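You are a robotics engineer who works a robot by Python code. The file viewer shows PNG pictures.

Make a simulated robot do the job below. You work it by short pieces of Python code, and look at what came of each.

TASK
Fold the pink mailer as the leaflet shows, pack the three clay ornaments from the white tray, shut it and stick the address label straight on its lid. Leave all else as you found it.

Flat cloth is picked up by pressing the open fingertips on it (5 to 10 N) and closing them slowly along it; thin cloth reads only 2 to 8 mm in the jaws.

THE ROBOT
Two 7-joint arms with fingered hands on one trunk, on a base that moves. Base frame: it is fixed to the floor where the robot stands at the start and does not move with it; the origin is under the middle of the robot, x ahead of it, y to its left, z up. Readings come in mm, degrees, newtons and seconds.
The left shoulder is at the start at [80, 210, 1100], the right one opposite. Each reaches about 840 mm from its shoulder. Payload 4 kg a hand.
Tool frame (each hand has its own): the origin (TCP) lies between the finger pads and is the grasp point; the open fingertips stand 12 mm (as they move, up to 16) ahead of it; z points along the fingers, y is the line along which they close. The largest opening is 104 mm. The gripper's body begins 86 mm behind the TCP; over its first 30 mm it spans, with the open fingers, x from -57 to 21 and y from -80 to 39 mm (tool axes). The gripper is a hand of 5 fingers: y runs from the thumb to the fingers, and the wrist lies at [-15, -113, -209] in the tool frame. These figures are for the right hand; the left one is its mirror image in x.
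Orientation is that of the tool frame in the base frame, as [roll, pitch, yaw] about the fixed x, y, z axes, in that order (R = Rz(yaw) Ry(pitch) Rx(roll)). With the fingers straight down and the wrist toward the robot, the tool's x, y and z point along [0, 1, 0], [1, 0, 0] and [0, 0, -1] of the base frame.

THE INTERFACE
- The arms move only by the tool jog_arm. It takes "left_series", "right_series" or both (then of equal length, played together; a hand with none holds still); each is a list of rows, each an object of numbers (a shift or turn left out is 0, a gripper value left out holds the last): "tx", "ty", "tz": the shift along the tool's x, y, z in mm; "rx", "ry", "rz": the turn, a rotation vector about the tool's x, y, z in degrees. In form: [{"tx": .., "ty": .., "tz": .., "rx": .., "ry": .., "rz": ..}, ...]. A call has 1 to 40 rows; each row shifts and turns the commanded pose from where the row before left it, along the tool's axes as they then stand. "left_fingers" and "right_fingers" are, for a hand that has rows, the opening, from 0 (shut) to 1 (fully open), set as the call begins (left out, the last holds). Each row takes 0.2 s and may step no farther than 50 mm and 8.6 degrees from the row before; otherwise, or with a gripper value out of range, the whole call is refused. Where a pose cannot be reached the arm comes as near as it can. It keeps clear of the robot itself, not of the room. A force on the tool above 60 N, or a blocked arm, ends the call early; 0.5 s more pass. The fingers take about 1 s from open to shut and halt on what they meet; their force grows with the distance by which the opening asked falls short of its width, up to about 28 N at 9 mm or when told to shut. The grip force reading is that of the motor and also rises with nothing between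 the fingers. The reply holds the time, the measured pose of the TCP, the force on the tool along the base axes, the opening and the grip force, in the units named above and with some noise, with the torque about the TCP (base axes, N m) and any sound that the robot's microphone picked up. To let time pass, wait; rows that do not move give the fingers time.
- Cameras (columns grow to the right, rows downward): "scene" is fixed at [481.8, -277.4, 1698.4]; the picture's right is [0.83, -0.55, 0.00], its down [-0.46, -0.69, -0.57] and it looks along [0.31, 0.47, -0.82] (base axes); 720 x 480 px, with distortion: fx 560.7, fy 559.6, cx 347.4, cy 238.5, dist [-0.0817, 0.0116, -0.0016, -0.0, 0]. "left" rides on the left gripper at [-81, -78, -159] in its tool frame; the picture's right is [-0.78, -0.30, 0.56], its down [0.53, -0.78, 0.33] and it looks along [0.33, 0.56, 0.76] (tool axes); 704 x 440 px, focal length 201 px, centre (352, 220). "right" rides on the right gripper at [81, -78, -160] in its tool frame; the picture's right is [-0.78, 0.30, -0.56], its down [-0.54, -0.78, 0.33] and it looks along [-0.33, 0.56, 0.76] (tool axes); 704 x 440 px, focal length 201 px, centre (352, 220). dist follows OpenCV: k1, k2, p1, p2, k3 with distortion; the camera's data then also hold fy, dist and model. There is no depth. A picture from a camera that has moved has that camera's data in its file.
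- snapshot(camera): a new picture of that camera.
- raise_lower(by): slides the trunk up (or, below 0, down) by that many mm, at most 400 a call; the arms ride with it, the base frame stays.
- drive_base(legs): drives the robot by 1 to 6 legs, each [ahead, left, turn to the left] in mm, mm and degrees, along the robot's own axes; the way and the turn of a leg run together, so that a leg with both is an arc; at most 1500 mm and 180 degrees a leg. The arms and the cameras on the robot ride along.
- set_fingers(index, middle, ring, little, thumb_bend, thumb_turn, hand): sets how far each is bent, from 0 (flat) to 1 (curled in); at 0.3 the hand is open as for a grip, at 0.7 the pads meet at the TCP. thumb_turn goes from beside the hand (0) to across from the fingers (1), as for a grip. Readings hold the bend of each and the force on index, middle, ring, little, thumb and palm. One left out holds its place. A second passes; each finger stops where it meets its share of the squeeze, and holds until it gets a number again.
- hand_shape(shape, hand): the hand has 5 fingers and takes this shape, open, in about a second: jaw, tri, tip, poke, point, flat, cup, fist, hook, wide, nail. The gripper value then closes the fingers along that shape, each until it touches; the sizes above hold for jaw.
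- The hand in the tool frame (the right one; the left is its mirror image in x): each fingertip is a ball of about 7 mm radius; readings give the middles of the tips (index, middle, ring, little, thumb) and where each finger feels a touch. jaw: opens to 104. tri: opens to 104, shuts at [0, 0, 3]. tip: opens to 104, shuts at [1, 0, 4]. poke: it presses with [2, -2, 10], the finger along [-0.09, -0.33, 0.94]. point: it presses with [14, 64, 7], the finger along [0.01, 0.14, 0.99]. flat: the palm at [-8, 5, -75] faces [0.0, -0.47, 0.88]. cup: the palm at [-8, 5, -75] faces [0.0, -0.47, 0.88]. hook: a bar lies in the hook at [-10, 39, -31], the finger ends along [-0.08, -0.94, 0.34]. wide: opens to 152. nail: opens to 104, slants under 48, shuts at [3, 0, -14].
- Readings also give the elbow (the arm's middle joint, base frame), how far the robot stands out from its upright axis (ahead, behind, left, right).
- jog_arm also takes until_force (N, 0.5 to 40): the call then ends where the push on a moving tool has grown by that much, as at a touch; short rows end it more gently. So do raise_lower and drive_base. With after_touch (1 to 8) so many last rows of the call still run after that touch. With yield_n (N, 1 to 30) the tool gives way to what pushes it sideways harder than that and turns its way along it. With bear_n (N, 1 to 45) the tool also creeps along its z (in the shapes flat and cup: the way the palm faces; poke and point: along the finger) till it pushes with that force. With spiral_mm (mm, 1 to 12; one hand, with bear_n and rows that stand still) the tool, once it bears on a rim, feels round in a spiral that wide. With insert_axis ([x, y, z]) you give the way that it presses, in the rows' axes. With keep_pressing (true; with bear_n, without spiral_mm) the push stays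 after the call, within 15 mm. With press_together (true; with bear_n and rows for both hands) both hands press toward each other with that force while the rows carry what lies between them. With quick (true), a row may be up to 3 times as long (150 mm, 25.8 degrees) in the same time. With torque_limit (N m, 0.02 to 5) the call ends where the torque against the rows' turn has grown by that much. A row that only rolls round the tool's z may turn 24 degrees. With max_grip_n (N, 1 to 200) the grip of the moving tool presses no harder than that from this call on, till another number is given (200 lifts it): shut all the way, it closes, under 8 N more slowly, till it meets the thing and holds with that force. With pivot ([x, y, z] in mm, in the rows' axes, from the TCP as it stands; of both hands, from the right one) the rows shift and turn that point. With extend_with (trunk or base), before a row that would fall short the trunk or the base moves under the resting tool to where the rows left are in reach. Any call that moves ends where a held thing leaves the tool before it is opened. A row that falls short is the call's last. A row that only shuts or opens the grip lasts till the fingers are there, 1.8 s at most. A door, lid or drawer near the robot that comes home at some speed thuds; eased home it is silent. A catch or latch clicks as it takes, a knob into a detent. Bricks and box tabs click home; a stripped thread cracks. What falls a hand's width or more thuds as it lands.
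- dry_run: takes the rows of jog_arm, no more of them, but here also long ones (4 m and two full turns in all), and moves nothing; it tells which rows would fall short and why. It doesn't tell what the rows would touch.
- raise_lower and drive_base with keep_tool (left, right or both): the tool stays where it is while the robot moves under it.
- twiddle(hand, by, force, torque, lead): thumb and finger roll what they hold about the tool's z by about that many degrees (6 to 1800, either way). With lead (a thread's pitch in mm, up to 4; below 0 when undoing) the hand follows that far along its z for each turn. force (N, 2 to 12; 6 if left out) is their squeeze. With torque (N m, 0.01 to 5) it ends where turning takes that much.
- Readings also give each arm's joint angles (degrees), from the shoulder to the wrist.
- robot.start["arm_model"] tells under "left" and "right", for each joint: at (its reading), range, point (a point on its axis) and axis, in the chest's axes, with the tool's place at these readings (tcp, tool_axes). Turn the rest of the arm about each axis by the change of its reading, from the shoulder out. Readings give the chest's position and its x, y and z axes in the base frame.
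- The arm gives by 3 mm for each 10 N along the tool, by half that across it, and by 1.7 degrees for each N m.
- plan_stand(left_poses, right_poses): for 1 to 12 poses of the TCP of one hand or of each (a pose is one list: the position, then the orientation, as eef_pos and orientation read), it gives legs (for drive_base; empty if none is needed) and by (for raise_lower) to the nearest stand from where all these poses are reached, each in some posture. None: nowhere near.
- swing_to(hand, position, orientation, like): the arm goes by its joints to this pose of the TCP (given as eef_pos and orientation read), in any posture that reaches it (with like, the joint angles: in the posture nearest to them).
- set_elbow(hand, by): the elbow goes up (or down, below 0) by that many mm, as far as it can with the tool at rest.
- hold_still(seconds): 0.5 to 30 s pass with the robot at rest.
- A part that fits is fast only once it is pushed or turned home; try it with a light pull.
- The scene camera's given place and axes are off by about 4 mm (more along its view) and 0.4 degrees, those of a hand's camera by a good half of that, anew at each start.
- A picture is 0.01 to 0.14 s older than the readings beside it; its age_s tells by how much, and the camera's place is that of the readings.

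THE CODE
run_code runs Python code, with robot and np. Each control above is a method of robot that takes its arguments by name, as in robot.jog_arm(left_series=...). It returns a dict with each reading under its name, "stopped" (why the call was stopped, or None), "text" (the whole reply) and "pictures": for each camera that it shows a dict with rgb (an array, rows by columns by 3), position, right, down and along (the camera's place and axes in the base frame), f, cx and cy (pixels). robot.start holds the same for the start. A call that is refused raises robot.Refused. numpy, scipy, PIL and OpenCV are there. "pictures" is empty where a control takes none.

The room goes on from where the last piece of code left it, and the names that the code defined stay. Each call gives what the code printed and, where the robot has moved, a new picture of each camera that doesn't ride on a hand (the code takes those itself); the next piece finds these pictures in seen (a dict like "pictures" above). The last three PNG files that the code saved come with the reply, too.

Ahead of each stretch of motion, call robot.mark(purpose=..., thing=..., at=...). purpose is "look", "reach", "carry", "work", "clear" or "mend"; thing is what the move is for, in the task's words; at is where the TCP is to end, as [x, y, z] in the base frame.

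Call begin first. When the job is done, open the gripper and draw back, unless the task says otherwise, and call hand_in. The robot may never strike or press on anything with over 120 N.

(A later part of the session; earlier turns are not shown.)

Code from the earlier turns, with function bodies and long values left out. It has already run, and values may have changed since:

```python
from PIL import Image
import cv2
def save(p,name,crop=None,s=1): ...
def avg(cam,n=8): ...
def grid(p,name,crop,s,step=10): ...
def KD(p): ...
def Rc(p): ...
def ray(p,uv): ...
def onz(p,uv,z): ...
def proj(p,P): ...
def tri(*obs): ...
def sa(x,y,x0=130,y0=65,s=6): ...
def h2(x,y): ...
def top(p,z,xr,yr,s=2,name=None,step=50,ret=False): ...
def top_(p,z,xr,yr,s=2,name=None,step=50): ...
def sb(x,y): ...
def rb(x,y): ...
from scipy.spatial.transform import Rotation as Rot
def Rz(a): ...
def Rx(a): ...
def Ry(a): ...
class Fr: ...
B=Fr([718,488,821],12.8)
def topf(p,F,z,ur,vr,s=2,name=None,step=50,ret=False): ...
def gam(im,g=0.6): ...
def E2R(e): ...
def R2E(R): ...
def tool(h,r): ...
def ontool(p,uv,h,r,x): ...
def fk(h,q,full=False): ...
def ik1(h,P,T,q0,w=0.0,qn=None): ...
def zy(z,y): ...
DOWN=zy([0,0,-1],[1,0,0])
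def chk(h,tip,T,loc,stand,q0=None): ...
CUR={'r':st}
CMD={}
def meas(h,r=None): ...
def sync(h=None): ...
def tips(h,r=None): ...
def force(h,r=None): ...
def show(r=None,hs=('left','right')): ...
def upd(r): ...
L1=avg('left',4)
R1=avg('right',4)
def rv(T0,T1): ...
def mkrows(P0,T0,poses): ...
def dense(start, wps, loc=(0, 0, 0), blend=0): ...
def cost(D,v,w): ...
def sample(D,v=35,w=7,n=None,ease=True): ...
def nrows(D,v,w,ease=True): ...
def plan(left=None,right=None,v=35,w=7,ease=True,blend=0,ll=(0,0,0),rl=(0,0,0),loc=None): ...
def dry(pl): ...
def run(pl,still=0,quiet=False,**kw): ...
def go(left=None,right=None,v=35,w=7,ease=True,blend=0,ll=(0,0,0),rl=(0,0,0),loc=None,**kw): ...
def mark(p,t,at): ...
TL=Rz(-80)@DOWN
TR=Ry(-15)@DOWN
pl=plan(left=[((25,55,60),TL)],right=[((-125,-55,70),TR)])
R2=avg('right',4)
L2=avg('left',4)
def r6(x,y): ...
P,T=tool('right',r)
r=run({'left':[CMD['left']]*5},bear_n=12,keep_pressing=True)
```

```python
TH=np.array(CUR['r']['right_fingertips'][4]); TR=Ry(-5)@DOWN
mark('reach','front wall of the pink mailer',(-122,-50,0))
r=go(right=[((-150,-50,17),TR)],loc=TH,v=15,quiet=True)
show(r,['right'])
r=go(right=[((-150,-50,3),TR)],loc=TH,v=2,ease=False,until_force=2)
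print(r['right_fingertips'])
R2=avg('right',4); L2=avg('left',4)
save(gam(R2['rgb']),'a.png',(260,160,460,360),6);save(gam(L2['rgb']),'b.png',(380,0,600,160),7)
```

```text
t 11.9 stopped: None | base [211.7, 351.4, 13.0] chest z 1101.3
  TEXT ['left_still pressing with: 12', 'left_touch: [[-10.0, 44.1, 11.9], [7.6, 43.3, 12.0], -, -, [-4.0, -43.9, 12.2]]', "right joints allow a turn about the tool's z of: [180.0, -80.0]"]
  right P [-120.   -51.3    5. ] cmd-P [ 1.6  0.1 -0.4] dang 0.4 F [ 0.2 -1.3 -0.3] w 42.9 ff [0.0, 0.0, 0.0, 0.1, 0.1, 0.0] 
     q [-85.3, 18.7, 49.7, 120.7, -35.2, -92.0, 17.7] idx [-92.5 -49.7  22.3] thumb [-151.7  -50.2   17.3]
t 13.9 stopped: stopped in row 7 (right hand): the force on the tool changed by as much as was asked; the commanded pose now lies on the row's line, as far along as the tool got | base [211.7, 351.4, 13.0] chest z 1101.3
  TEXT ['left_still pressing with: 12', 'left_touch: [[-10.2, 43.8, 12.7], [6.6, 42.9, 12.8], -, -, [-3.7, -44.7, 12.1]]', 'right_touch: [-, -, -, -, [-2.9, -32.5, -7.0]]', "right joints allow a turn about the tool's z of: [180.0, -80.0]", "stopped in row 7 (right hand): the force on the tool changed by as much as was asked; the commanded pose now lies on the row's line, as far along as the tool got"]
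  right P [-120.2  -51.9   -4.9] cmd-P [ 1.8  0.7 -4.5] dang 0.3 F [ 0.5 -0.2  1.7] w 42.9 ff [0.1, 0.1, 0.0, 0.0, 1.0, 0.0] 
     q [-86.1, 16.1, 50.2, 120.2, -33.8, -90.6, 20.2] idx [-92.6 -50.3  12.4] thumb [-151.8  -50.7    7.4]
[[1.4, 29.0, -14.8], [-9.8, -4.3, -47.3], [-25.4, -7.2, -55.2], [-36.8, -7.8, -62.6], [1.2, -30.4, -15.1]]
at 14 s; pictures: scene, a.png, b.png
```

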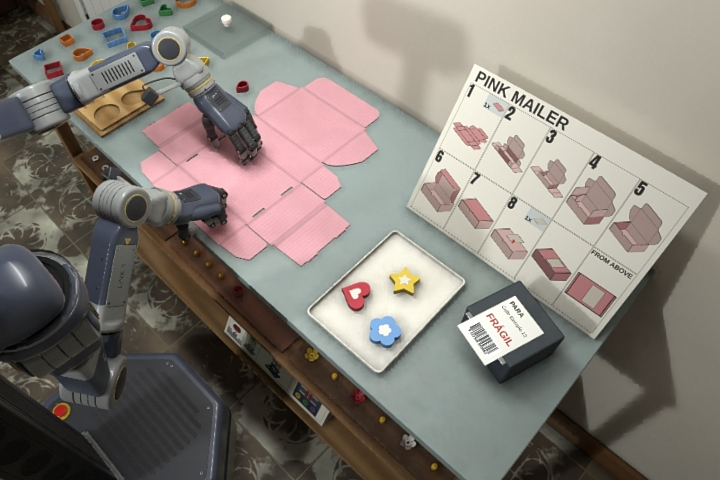

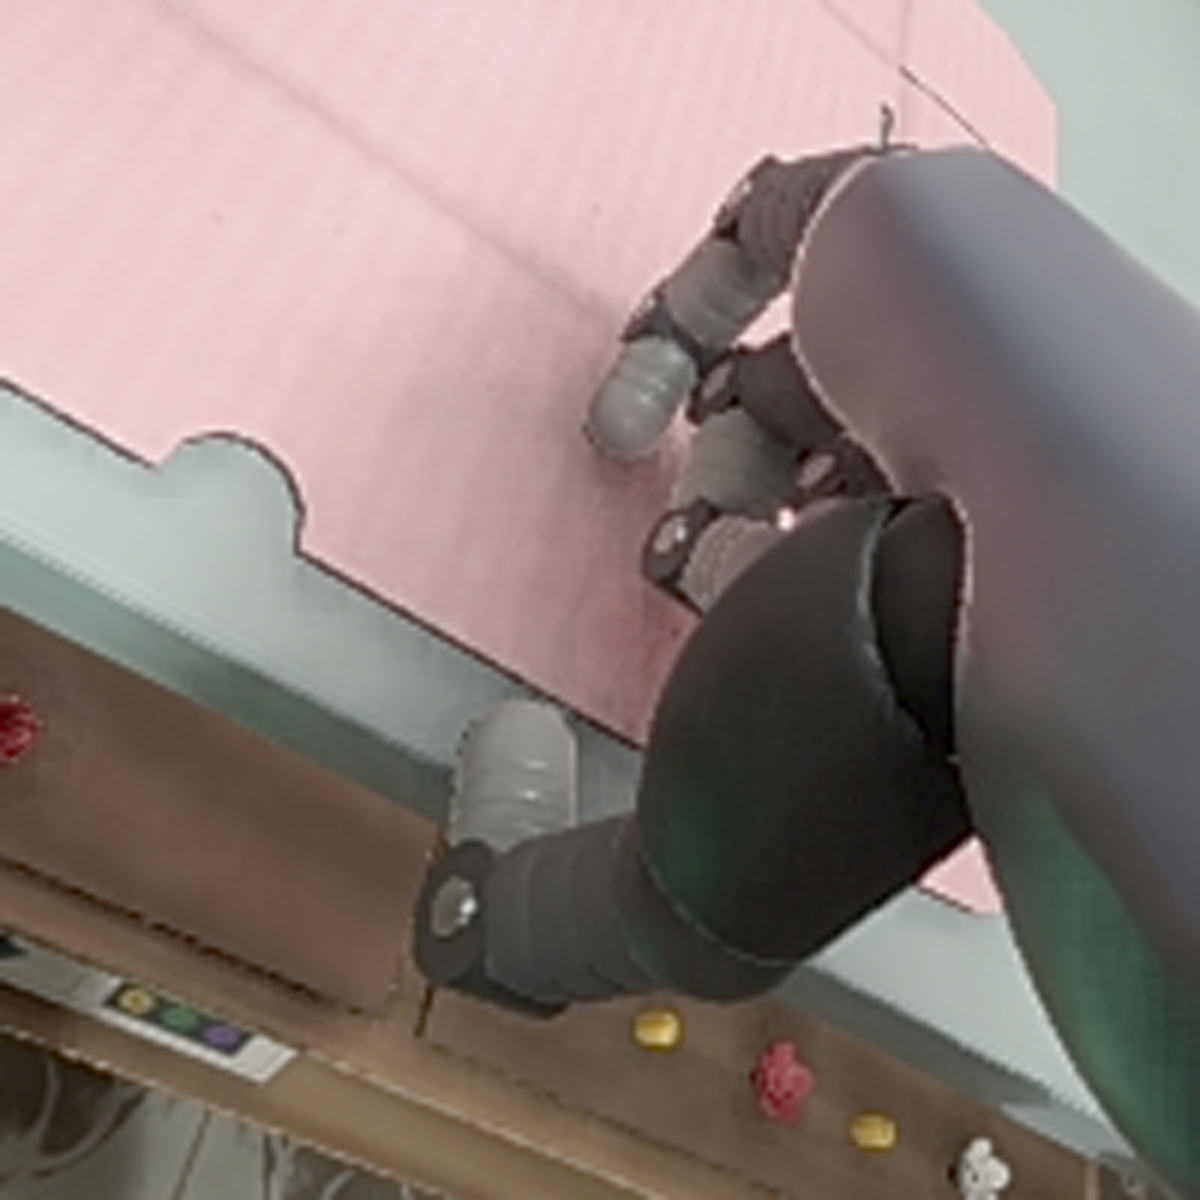

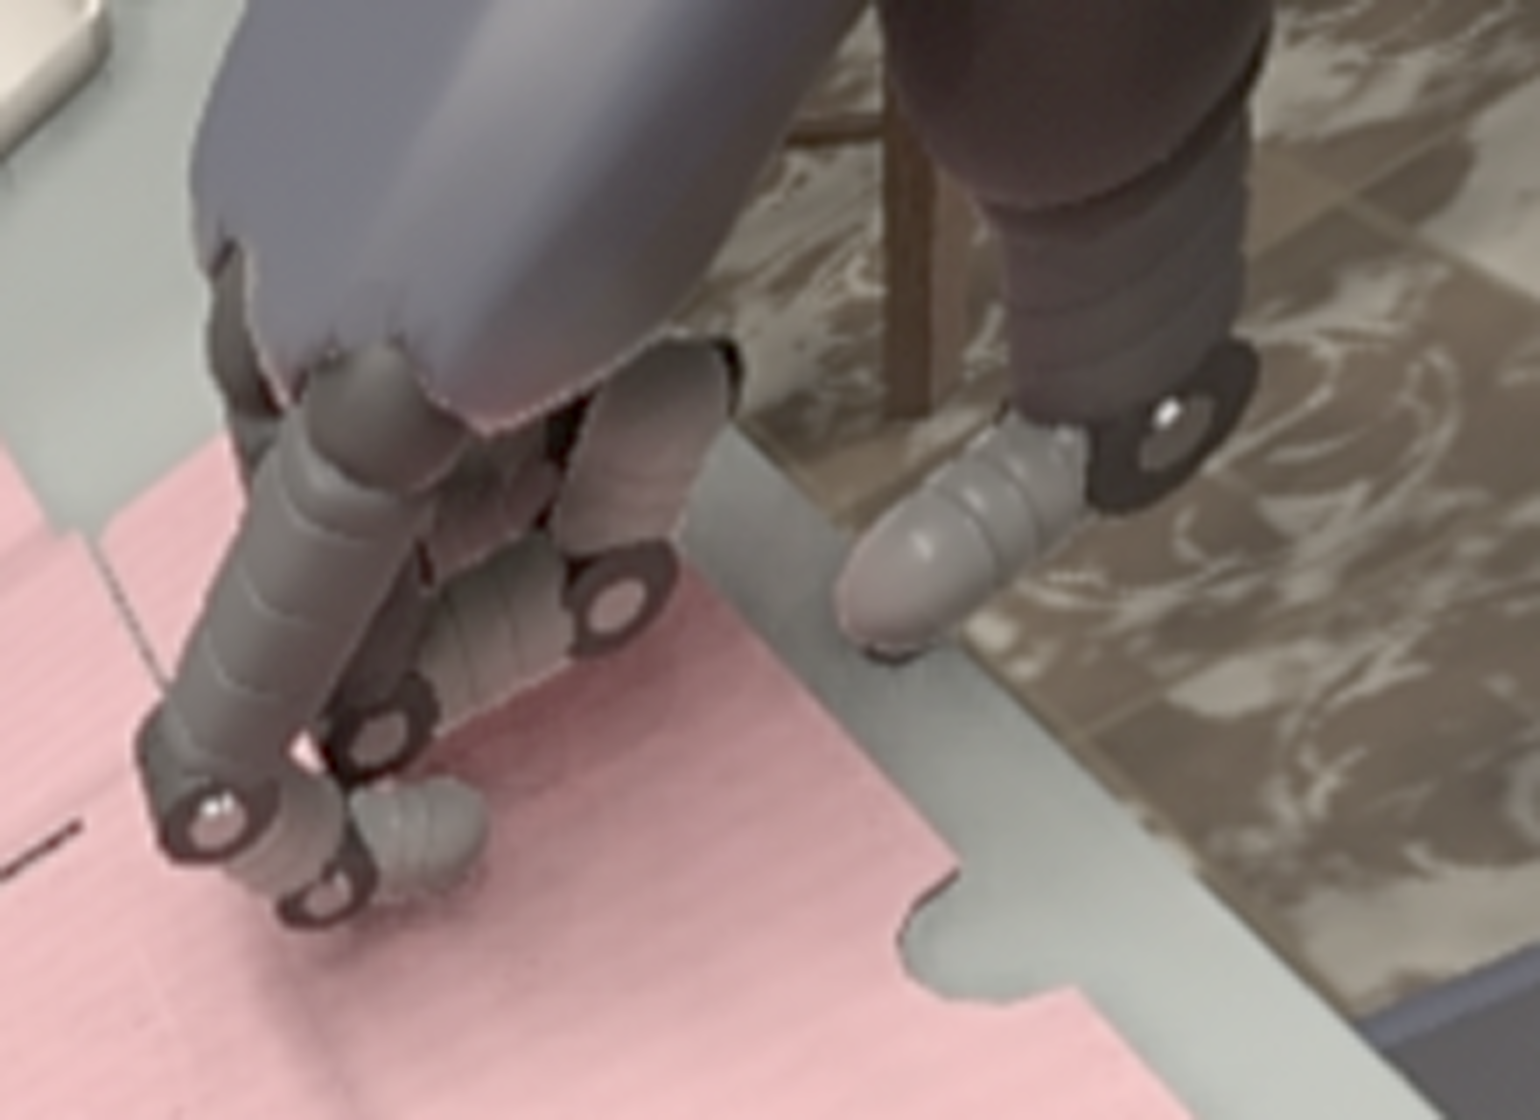

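```python
def tpt(h,r=None):
    r=r or CUR['r']; P,T=meas(h,r); t=r.get(h+'_touch')
    if t is None: return None
    return [None if (x is None or isinstance(x,str)) else (P+T@np.array(x)).round(1) for x in t]
def rel(h,d,T=None): return [(CMD[h][0]+np.array(d,float),T)]
def look(hs=('right',),crop=(260,160,460,360)):
    global R2,L2
    R2=avg('right',3); L2=avg('left',3)
    save(gam(R2['rgb'],.8),'r.png',None,2); save(gam(L2['rgb'],.8),'l.png',None,2)
mark('work','front wall of the pink mailer',(-105,-50,0))
r=go(right=rel('right',(16,0,0)),v=1.5,ease=False,bear_n=3,until_force=6)
print(tpt('right'),r['right_fingertips'][4],force('left'))
R2=avg('right',4); L2=avg('left',4)
save(gam(R2['rgb']),'a.png',(260,160,460,360),6);save(gam(L2['rgb']),'b.png',(380,0,600,160),7)
```

```text
t 16.1 stopped: stopped in row 9 (right hand): the force on the tool changed by as much as was asked; the commanded pose now lies on the row's line, as far along as the tool got | base [211.6, 351.3, 13.0] chest z 1100.6
  TEXT ['left_still pressing with: 12', 'left_touch: [[-10.1, 44.6, 11.3], [6.8, 42.9, 12.4], -, -, [-3.6, -44.7, 12.1]]', 'right_touch: [-, -, -, -, [-1.9, -27.1, -7.5]]', "right joints allow a turn about the tool's z of: [180.0, -80.0]", "stopped in row 9 (right hand): the force on the tool changed by as much as was asked; the commanded pose now lies on the row's line, as far along as the tool got"]
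  right P [-111.4  -52.5   -4.3] cmd-P [ 7.2  0.7 -0.6] dang 0.0 F [-3.5 -1.   1.7] w 43.9 ff [0.0, 0.0, 0.0, 0.0, 4.1, 0.1] 
     q [-84.2, 17.8, 50.2, 118.7, -33.6, -89.5, 18.4] idx [-83.8 -51.   13. ] thumb [-142.6  -51.7    8.7]
[None, None, None, None, array([-139.1,  -54.5,    0.8])] [0.9, -29.9, -15.7] [ 0.6  0.7 12.6]
at 16 s; pictures: scene, a.png, b.png
```

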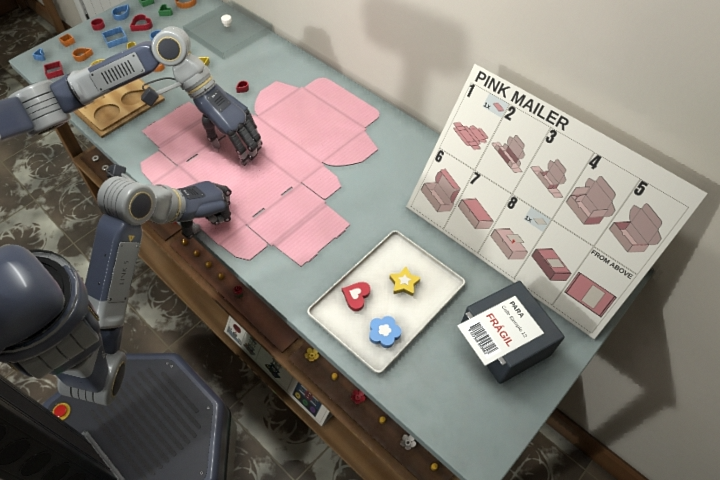

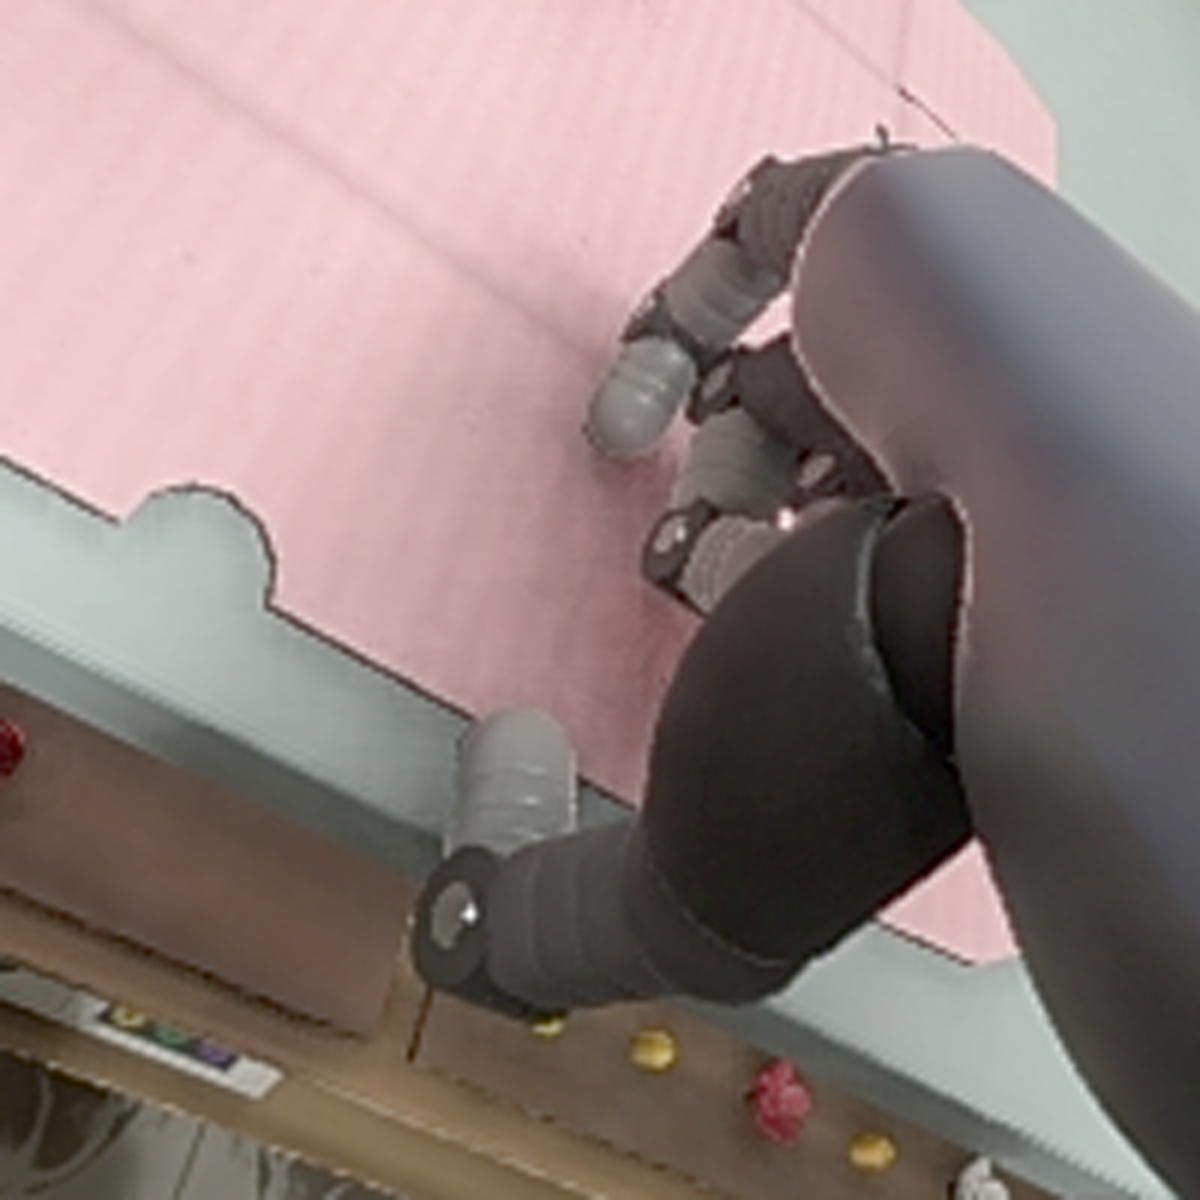

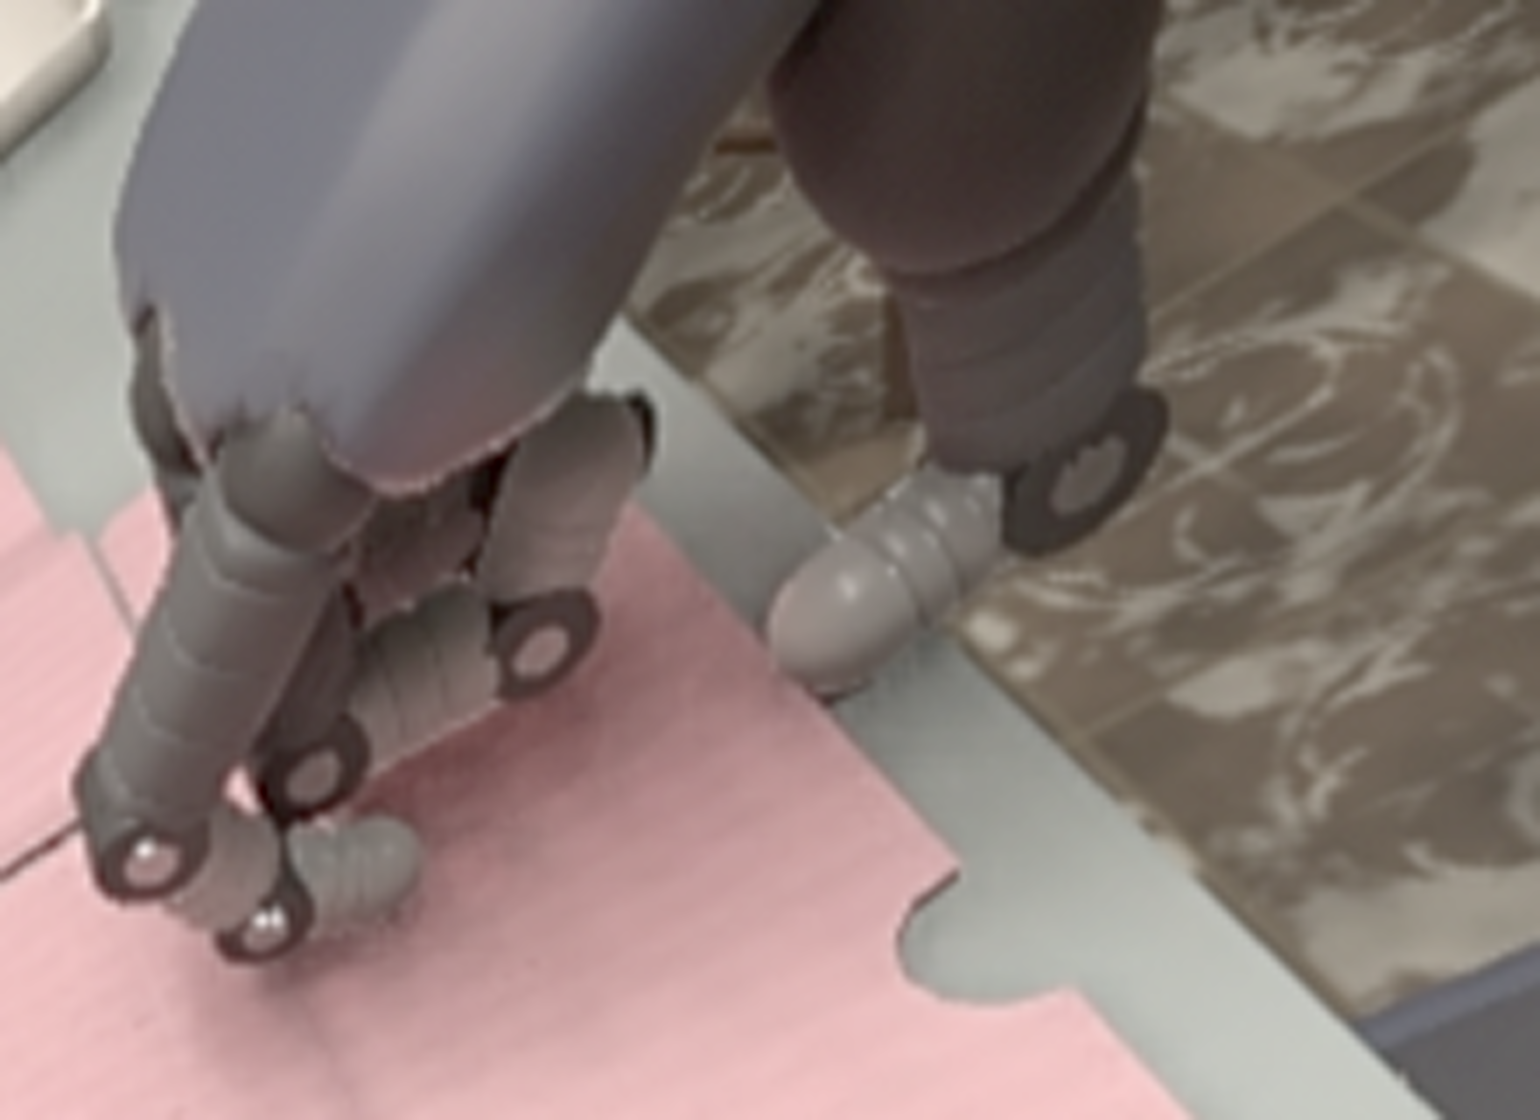

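```python
NL=np.array([1,-26.5,-7.5])
c0=CMD['right'][0]+CMD['right'][1]@NL; print(c0)
HF=np.array([-68.5,0,1.])
def arcF(a,rad,v=-52): return np.array([HF[0]-rad*np.cos(np.radians(a)),v,HF[2]+rad*np.sin(np.radians(a))])
rad=HF[0]-c0[0]
r=go(right=[(arcF(a,rad-0.5,c0[1]),None) for a in (3,6,9,12,15)],loc=NL,v=3,ease=False)
print(tpt('right'),r['right_fingertips'][4],force('left'))
R2=avg('right',4); L2=avg('left',4)
save(gam(R2['rgb']),'a.png',(260,160,460,360),6);save(gam(L2['rgb']),'b.png',None,2)
```

```text
[-138.5  -51.6    0.8]
t 17.7 stopped: None | base [211.7, 351.4, 13.0] chest z 1100.8
  TEXT ['left_still pressing with: 12', 'left_touch: [[-9.8, 44.4, 11.7], [7.6, 43.1, 12.8], -, -, [-4.2, -45.4, 12.0]]', "right joints allow a turn about the tool's z of: [180.0, -80.0]"]
  right P [-108.8  -52.6   12.5] cmd-P [0.2 0.1 1.4] dang 0.2 F [-0.4  0.2  0. ] w 44.1 ff [0.0, 0.0, 0.0, 0.1, 0.1, 0.0] 
     q [-81.9, 22.0, 48.8, 119.6, -35.7, -91.8, 14.4] idx [-81.3 -51.1  29.9] thumb [-139.1  -52.    24.7]
None [0.7, -29.1, -15.0] [-0.3 -1.3 12.5]
at 18 s; pictures: scene, a.png, b.png
```

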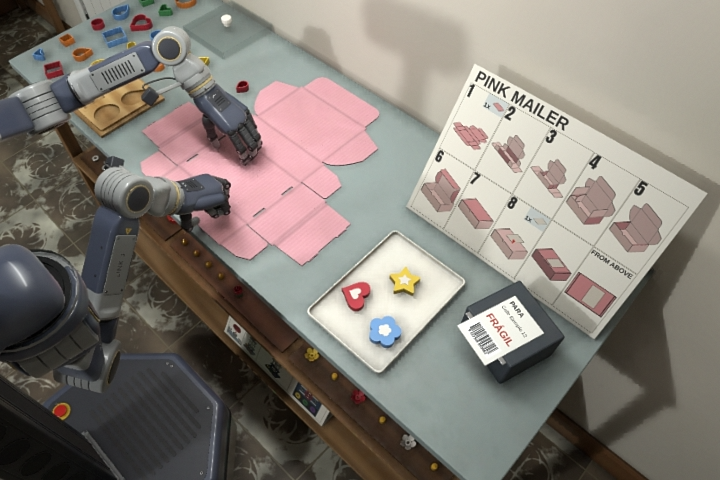

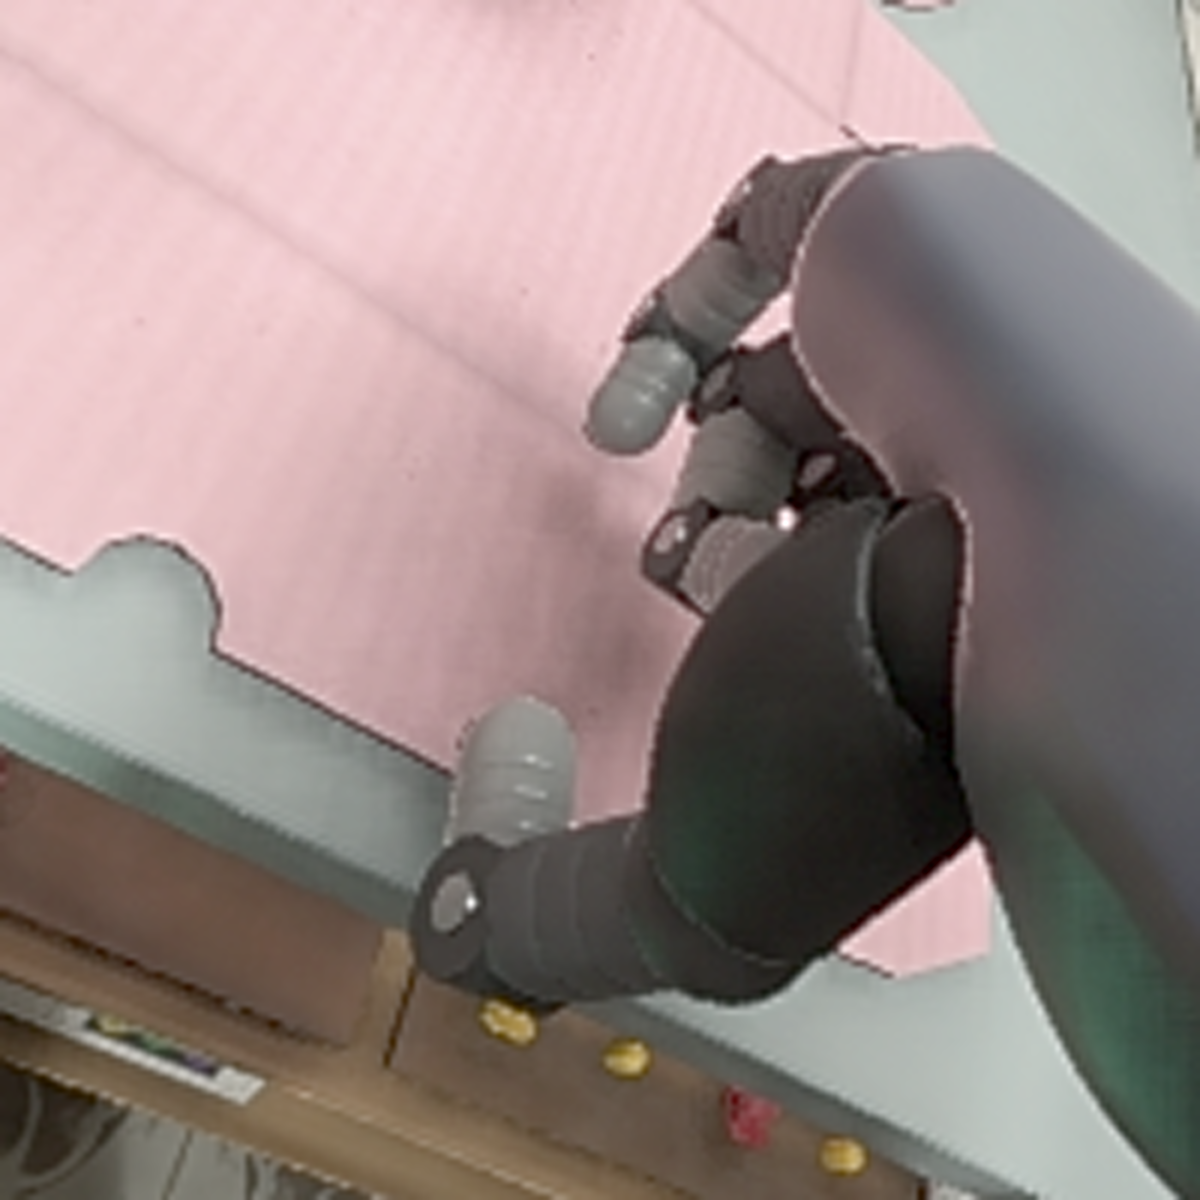

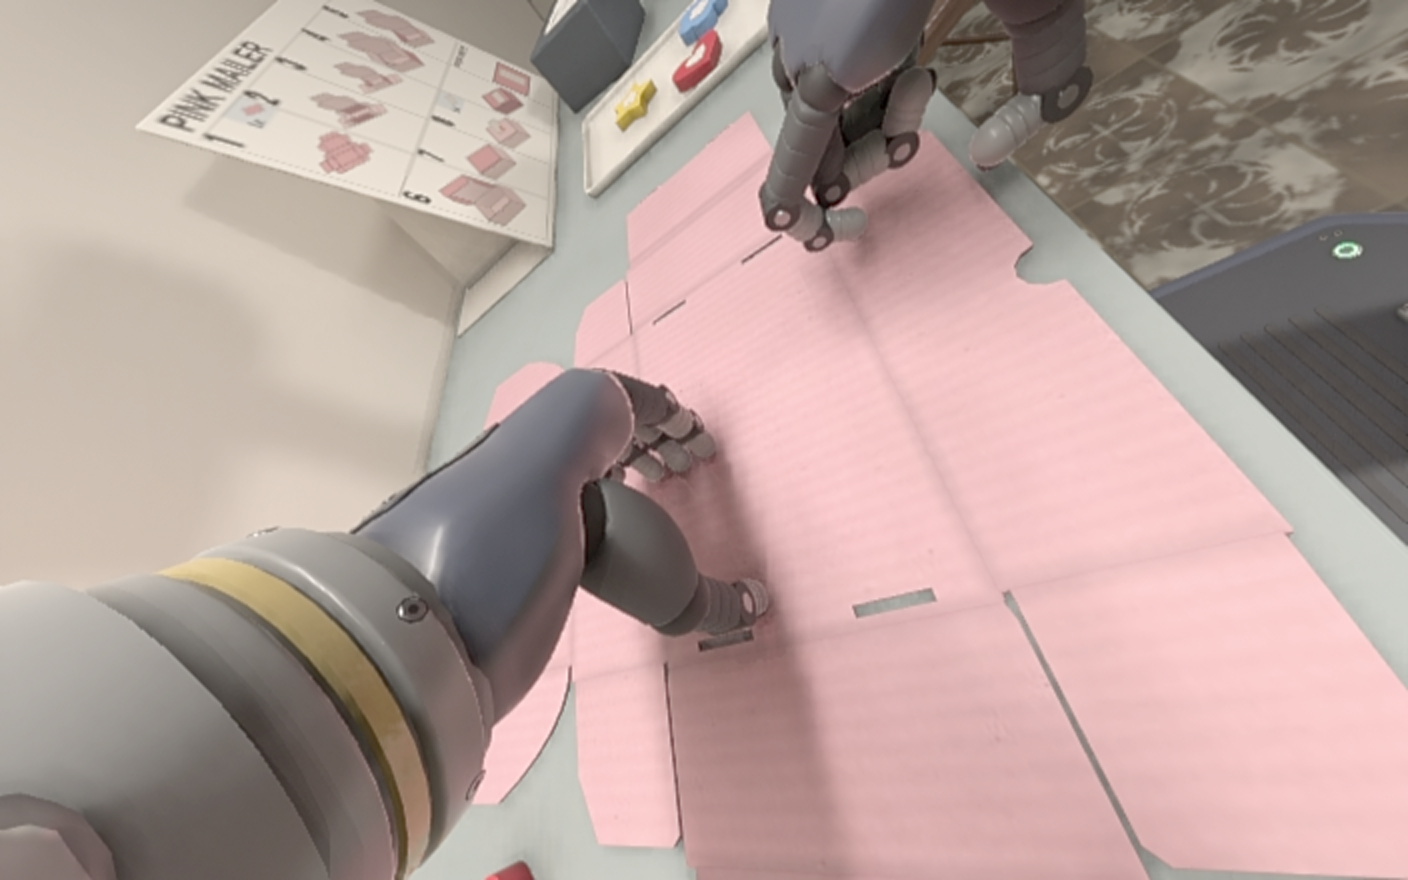

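```python
r=CUR['r']; print(r['left_fingertips'],r['left_width'],r['left_touch'])
L2=avg('left',4);R2=avg('right',4)
topf(L2,B,1.5,(-180,200),(-300,300),2.5,'a.png')
topf(R2,B,1.5,(-180,200),(-300,300),2.5,'b.png')
def TLf(lean): return Ry(-lean)@Rz(-86)@DOWN
def TF(yaw,al): return Rz(yaw)@Ry(-(28-al))@DOWN
FT=np.array([10,100,-22.])
pl=plan(right=[((-60,-130,110),TF(30,28)),((-23,-205,60),TF(78,14)),((-23,-205,10),TF(78,12)),((-23,-100,10),TF(80,12)),((25,-100,25),TF(85,12)),((-10,-100,60),TF(90,12)),((-50,-100,50),TF(90,12))],rl=FT)
dry(pl)
pl=plan(left=[((-27,50,20),TLf(10)),((-173,50,5),TLf(10)),((-120,50,10),TLf(10)),((-120,50,10),TLf(45))])
dry(pl)
```

```text
[[-5.9, 42.0, 3.8], [11.3, 43.4, 3.8], [27.1, 43.6, 0.5], [43.1, 46.0, -13.0], [-1.0, -40.4, 2.9]] 70.1 [[-9.8, 44.4, 11.7], [7.6, 43.1, 12.8], None, None, [-4.2, -45.4, 12.0]]
every row is in reach
right fingertips at the last pose, as now bent (base frame): [[716.0, 318.0, 843.0], [735.0, 280.0, 865.0], [752.0, 279.0, 872.0], [764.0, 278.0, 879.0], [729.0, 262.0, 827.0]]
every row is in reach
left fingertips at the last pose, as now bent (base frame): [[600.0, 470.0, 819.0], [612.0, 473.0, 831.0], [620.0, 475.0, 845.0], [622.0, 474.0, 866.0], [581.0, 550.0, 819.0]]
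at 18 s; pictures: scene, a.png, b.png
```

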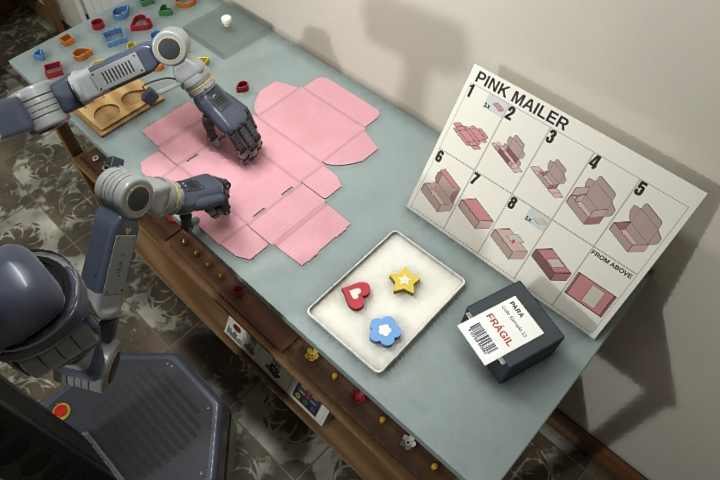

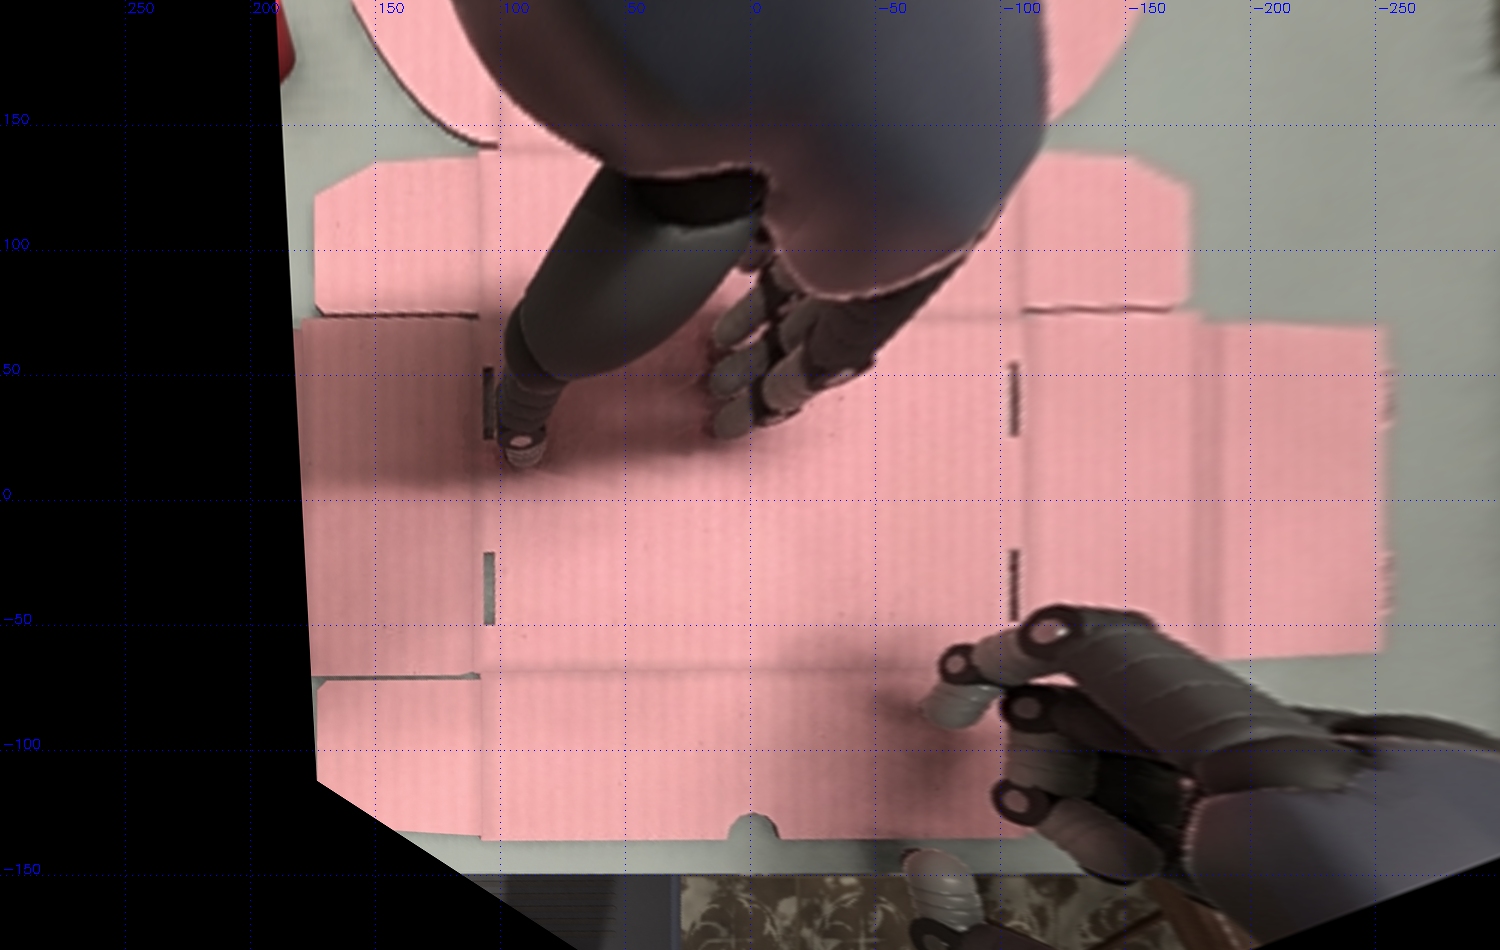

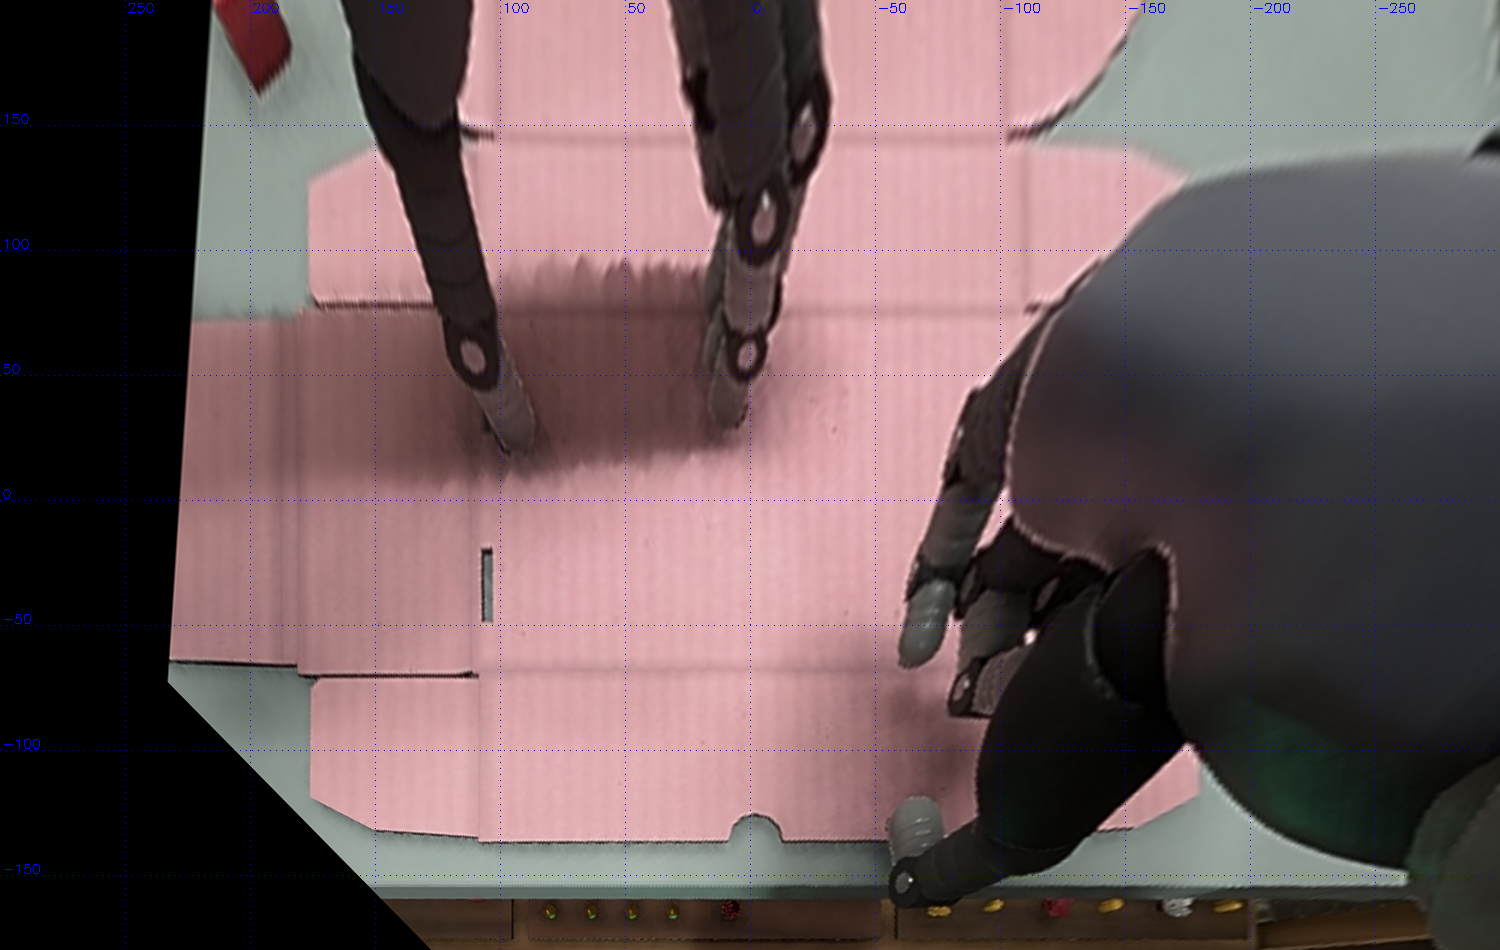

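```python
# outline model of the blank (blank frame: origin mid floor, z=0 mid board)
def rot_about(p,ax,ang):
    R=Rot.from_rotvec(np.array(ax,float)*np.radians(ang)).as_matrix(); M=np.eye(4); M[:3,:3]=R; M[:3,3]=np.array(p)-R@np.array(p,float); return M
PAN={'floor':(None,None,None,[(-71.5,-113),(-71.5,113),(71.5,113),(71.5,-113)]),
 'F':('floor',(-71.5,0,0),(0,1,0),[(-71.5,-110),(-140.5,-110),(-140.5,-10),(-131,0),(-140.5,10),(-140.5,110),(-71.5,110)]),
 'K':('floor',(71.5,0,0),(0,-1,0),[(71.5,-110),(140.5,-110),(140.5,110),(71.5,110)]),
 'lid':('K',(140.5,0,0),(0,-1,0),[(140.5,-102),(280,-102),(280,102),(140.5,102)]),
 'tuck':('lid',(280,0,0),(0,-1,0),[(280,-97),(325,-97),(338,-91),(344,-78),(344,78),(338,91),(325,97),(280,97)])}
for sd,sg in (('L',1),('R',-1)):
    m=lambda pts:[(a,sg*b) for a,b in pts]
    PAN['eF'+sd]=('F',(0,sg*110,0),(sg,0,0),m([(-74.5,110),(-74.5,177.5),(-122,177.5),(-135,152),(-138.5,110)]))
    PAN['eK'+sd]=('K',(0,sg*110,0),(sg,0,0),m([(74.5,110),(74.5,177.5),(122,177.5),(135,152),(138.5,110)]))
    PAN['w'+sd]=('lid',(0,sg*102,0),(sg,0,0),m([(143,102),(146,116),(157,132),(175,147),(202,162),(252,162),(273,102)]))
    PAN['o'+sd]=('floor',(0,sg*113,0),(sg,0,0),m([(-73,113),(-73,183),(73,183),(73,113)]))
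    PAN['r'+sd]=('o'+sd,(0,sg*183,0),(sg,0,0),m([(-69,183),(-69,189.5),(69,189.5),(69,183)]))
    PAN['i'+sd]=('r'+sd,(0,sg*189.5,0),(sg,0,0),m([(-69,189.5),(-66,256),(66,256),(69,189.5)]))
BX=dict(u=3.,v=-1.5,z=0.7,yaw=0.,pitch=0.,roll=0.); 
for k in PAN:
    if k!='floor': BX[k]=0.
def xf(k,s=None):
    s=s or BX
    if k=='floor':
        M=np.eye(4); M[:3,:3]=Rz(s['yaw'])@Ry(-s['pitch'])@Rx(s['roll']); M[:3,3]=(s['u'],s['v'],s['z']); return M
    par,p,ax,_=PAN[k]; return xf(par,s)@rot_about(p,ax,s[k])
def pp(k,pt,s=None):
    pt=np.array(pt,float); 
    if pt.shape[-1]==2: pt=np.concatenate([pt,np.zeros(pt.shape[:-1]+(1,))],-1)
    M=xf(k,s); return pt@M[:3,:3].T+M[:3,3]
def overlay(p,name,crop=None,s=2,st_=None,g=0.8,draw=True):
    im=gam(p['rgb'],g); crop=crop or (0,0,im.shape[1],im.shape[0])
    im=cv2.resize(im[crop[1]:crop[3],crop[0]:crop[2]],None,fx=s,fy=s,interpolation=cv2.INTER_CUBIC).copy()
    for k in (PAN if draw else []):
        V=pp(k,PAN[k][3],st_)
        for a,b in zip(V,np.roll(V,-1,0)):
            n=max(2,int(np.linalg.norm(a-b)/3)); uv=(proj(p,B.w(np.linspace(a,b,n)))-crop[:2]+.5)*s-.5
            for x,y in uv:
                if 0<=x<im.shape[1] and 0<=y<im.shape[0]: cv2.circle(im,(int(x),int(y)),1,(0,60,255),-1)
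    Image.fromarray(im).save(name)
def pics(sc=(110,40,400,290),draw=True,n=3):
    global R2,L2,S2
    R2=avg('right',n); L2=avg('left',n); S2=avg('scene',n)
    overlay(S2,'s.png',sc,4,g=1,draw=draw); overlay(L2,'l.png',draw=draw); overlay(R2,'r.png',draw=draw)
TH=np.array([1,-29.5,-15.]); sync('left'); CMD['left']=(CMD['left'][0]+[0,0,-3.6],CMD['left'][1])
pl=plan(left=rel('left',(-40,0,0)),right=[((-175,-52,22),Ry(-18)@DOWN),((-196,-52,2),Ry(-30)@DOWN)],rl=TH,v=12,blend=10)
dry(plan(right=[((-196,-52,2),Ry(-30)@DOWN),((-196,-52,-12),None),((-167,-52,-12),None)],rl=TH))
```

```text
every row is in reach
right fingertips at the last pose, as now bent (base frame): [[618.0, 412.0, 837.0], [576.0, 393.0, 849.0], [573.0, 375.0, 854.0], [572.0, 363.0, 860.0], [568.0, 401.0, 808.0]]
at 18 s; pictures: scene
```

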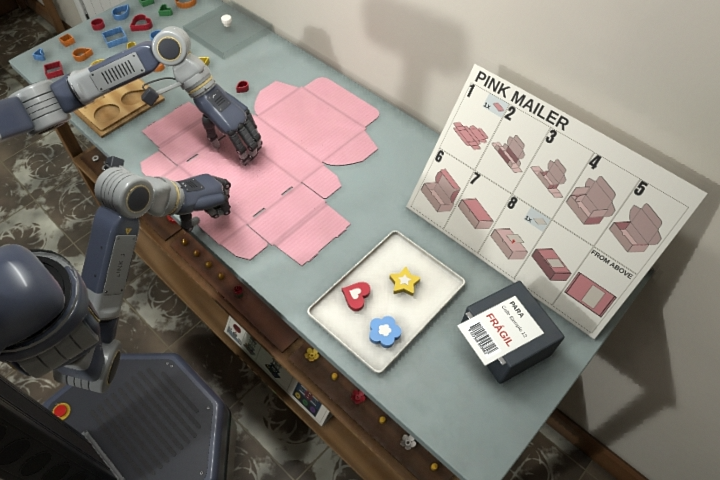

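```python
mark('work','pink mailer',CMD['left'][0]+[-40,0,0])
r=run(pl)
BX['u']-=40
pics()
```

```text
t 19.4 stopped: None | base [211.7, 351.4, 13.0] chest z 1100.8
  TEXT ['left_touch: [[-8.7, 48.1, 11.0], [6.7, 43.3, 11.6], -, -, [0.9, -49.3, 10.9]]', "left joints allow a turn about the tool's z of: [130.0, -200.0]", "right joints allow a turn about the tool's z of: [200.0, -80.0]"]
  left P [-9.8 52.9 13.5] cmd-P [-2.9 -0.3 -3.6] dang 0.5 F [ 4.3  0.  12.5] w 71.7 ff [3.5, 3.3, 0.1, 0.0, 6.1, 0.1] 
     q [32.6, 57.7, -60.9, 81.9, 77.3, -82.0, -43.7] idx [-7.7  9.  10.4] thumb [-13.6  96.1  10.5]
  right P [-161.8  -53.1    2.7] cmd-P [-1.2  0.1  1.1] dang 0.0 F [-0.3 -0.4 -0.6] w 44.1 ff [0.0, 0.0, 0.0, 0.0, 0.1, 0.0] 
     q [-90.2, -14.0, 20.6, 126.0, -56.8, -83.9, 62.2] idx [-144.1  -51.7   30. ] thumb [-194.5  -52.4    1.1]
at 19 s; pictures: scene, s.png, l.png, r.png
```

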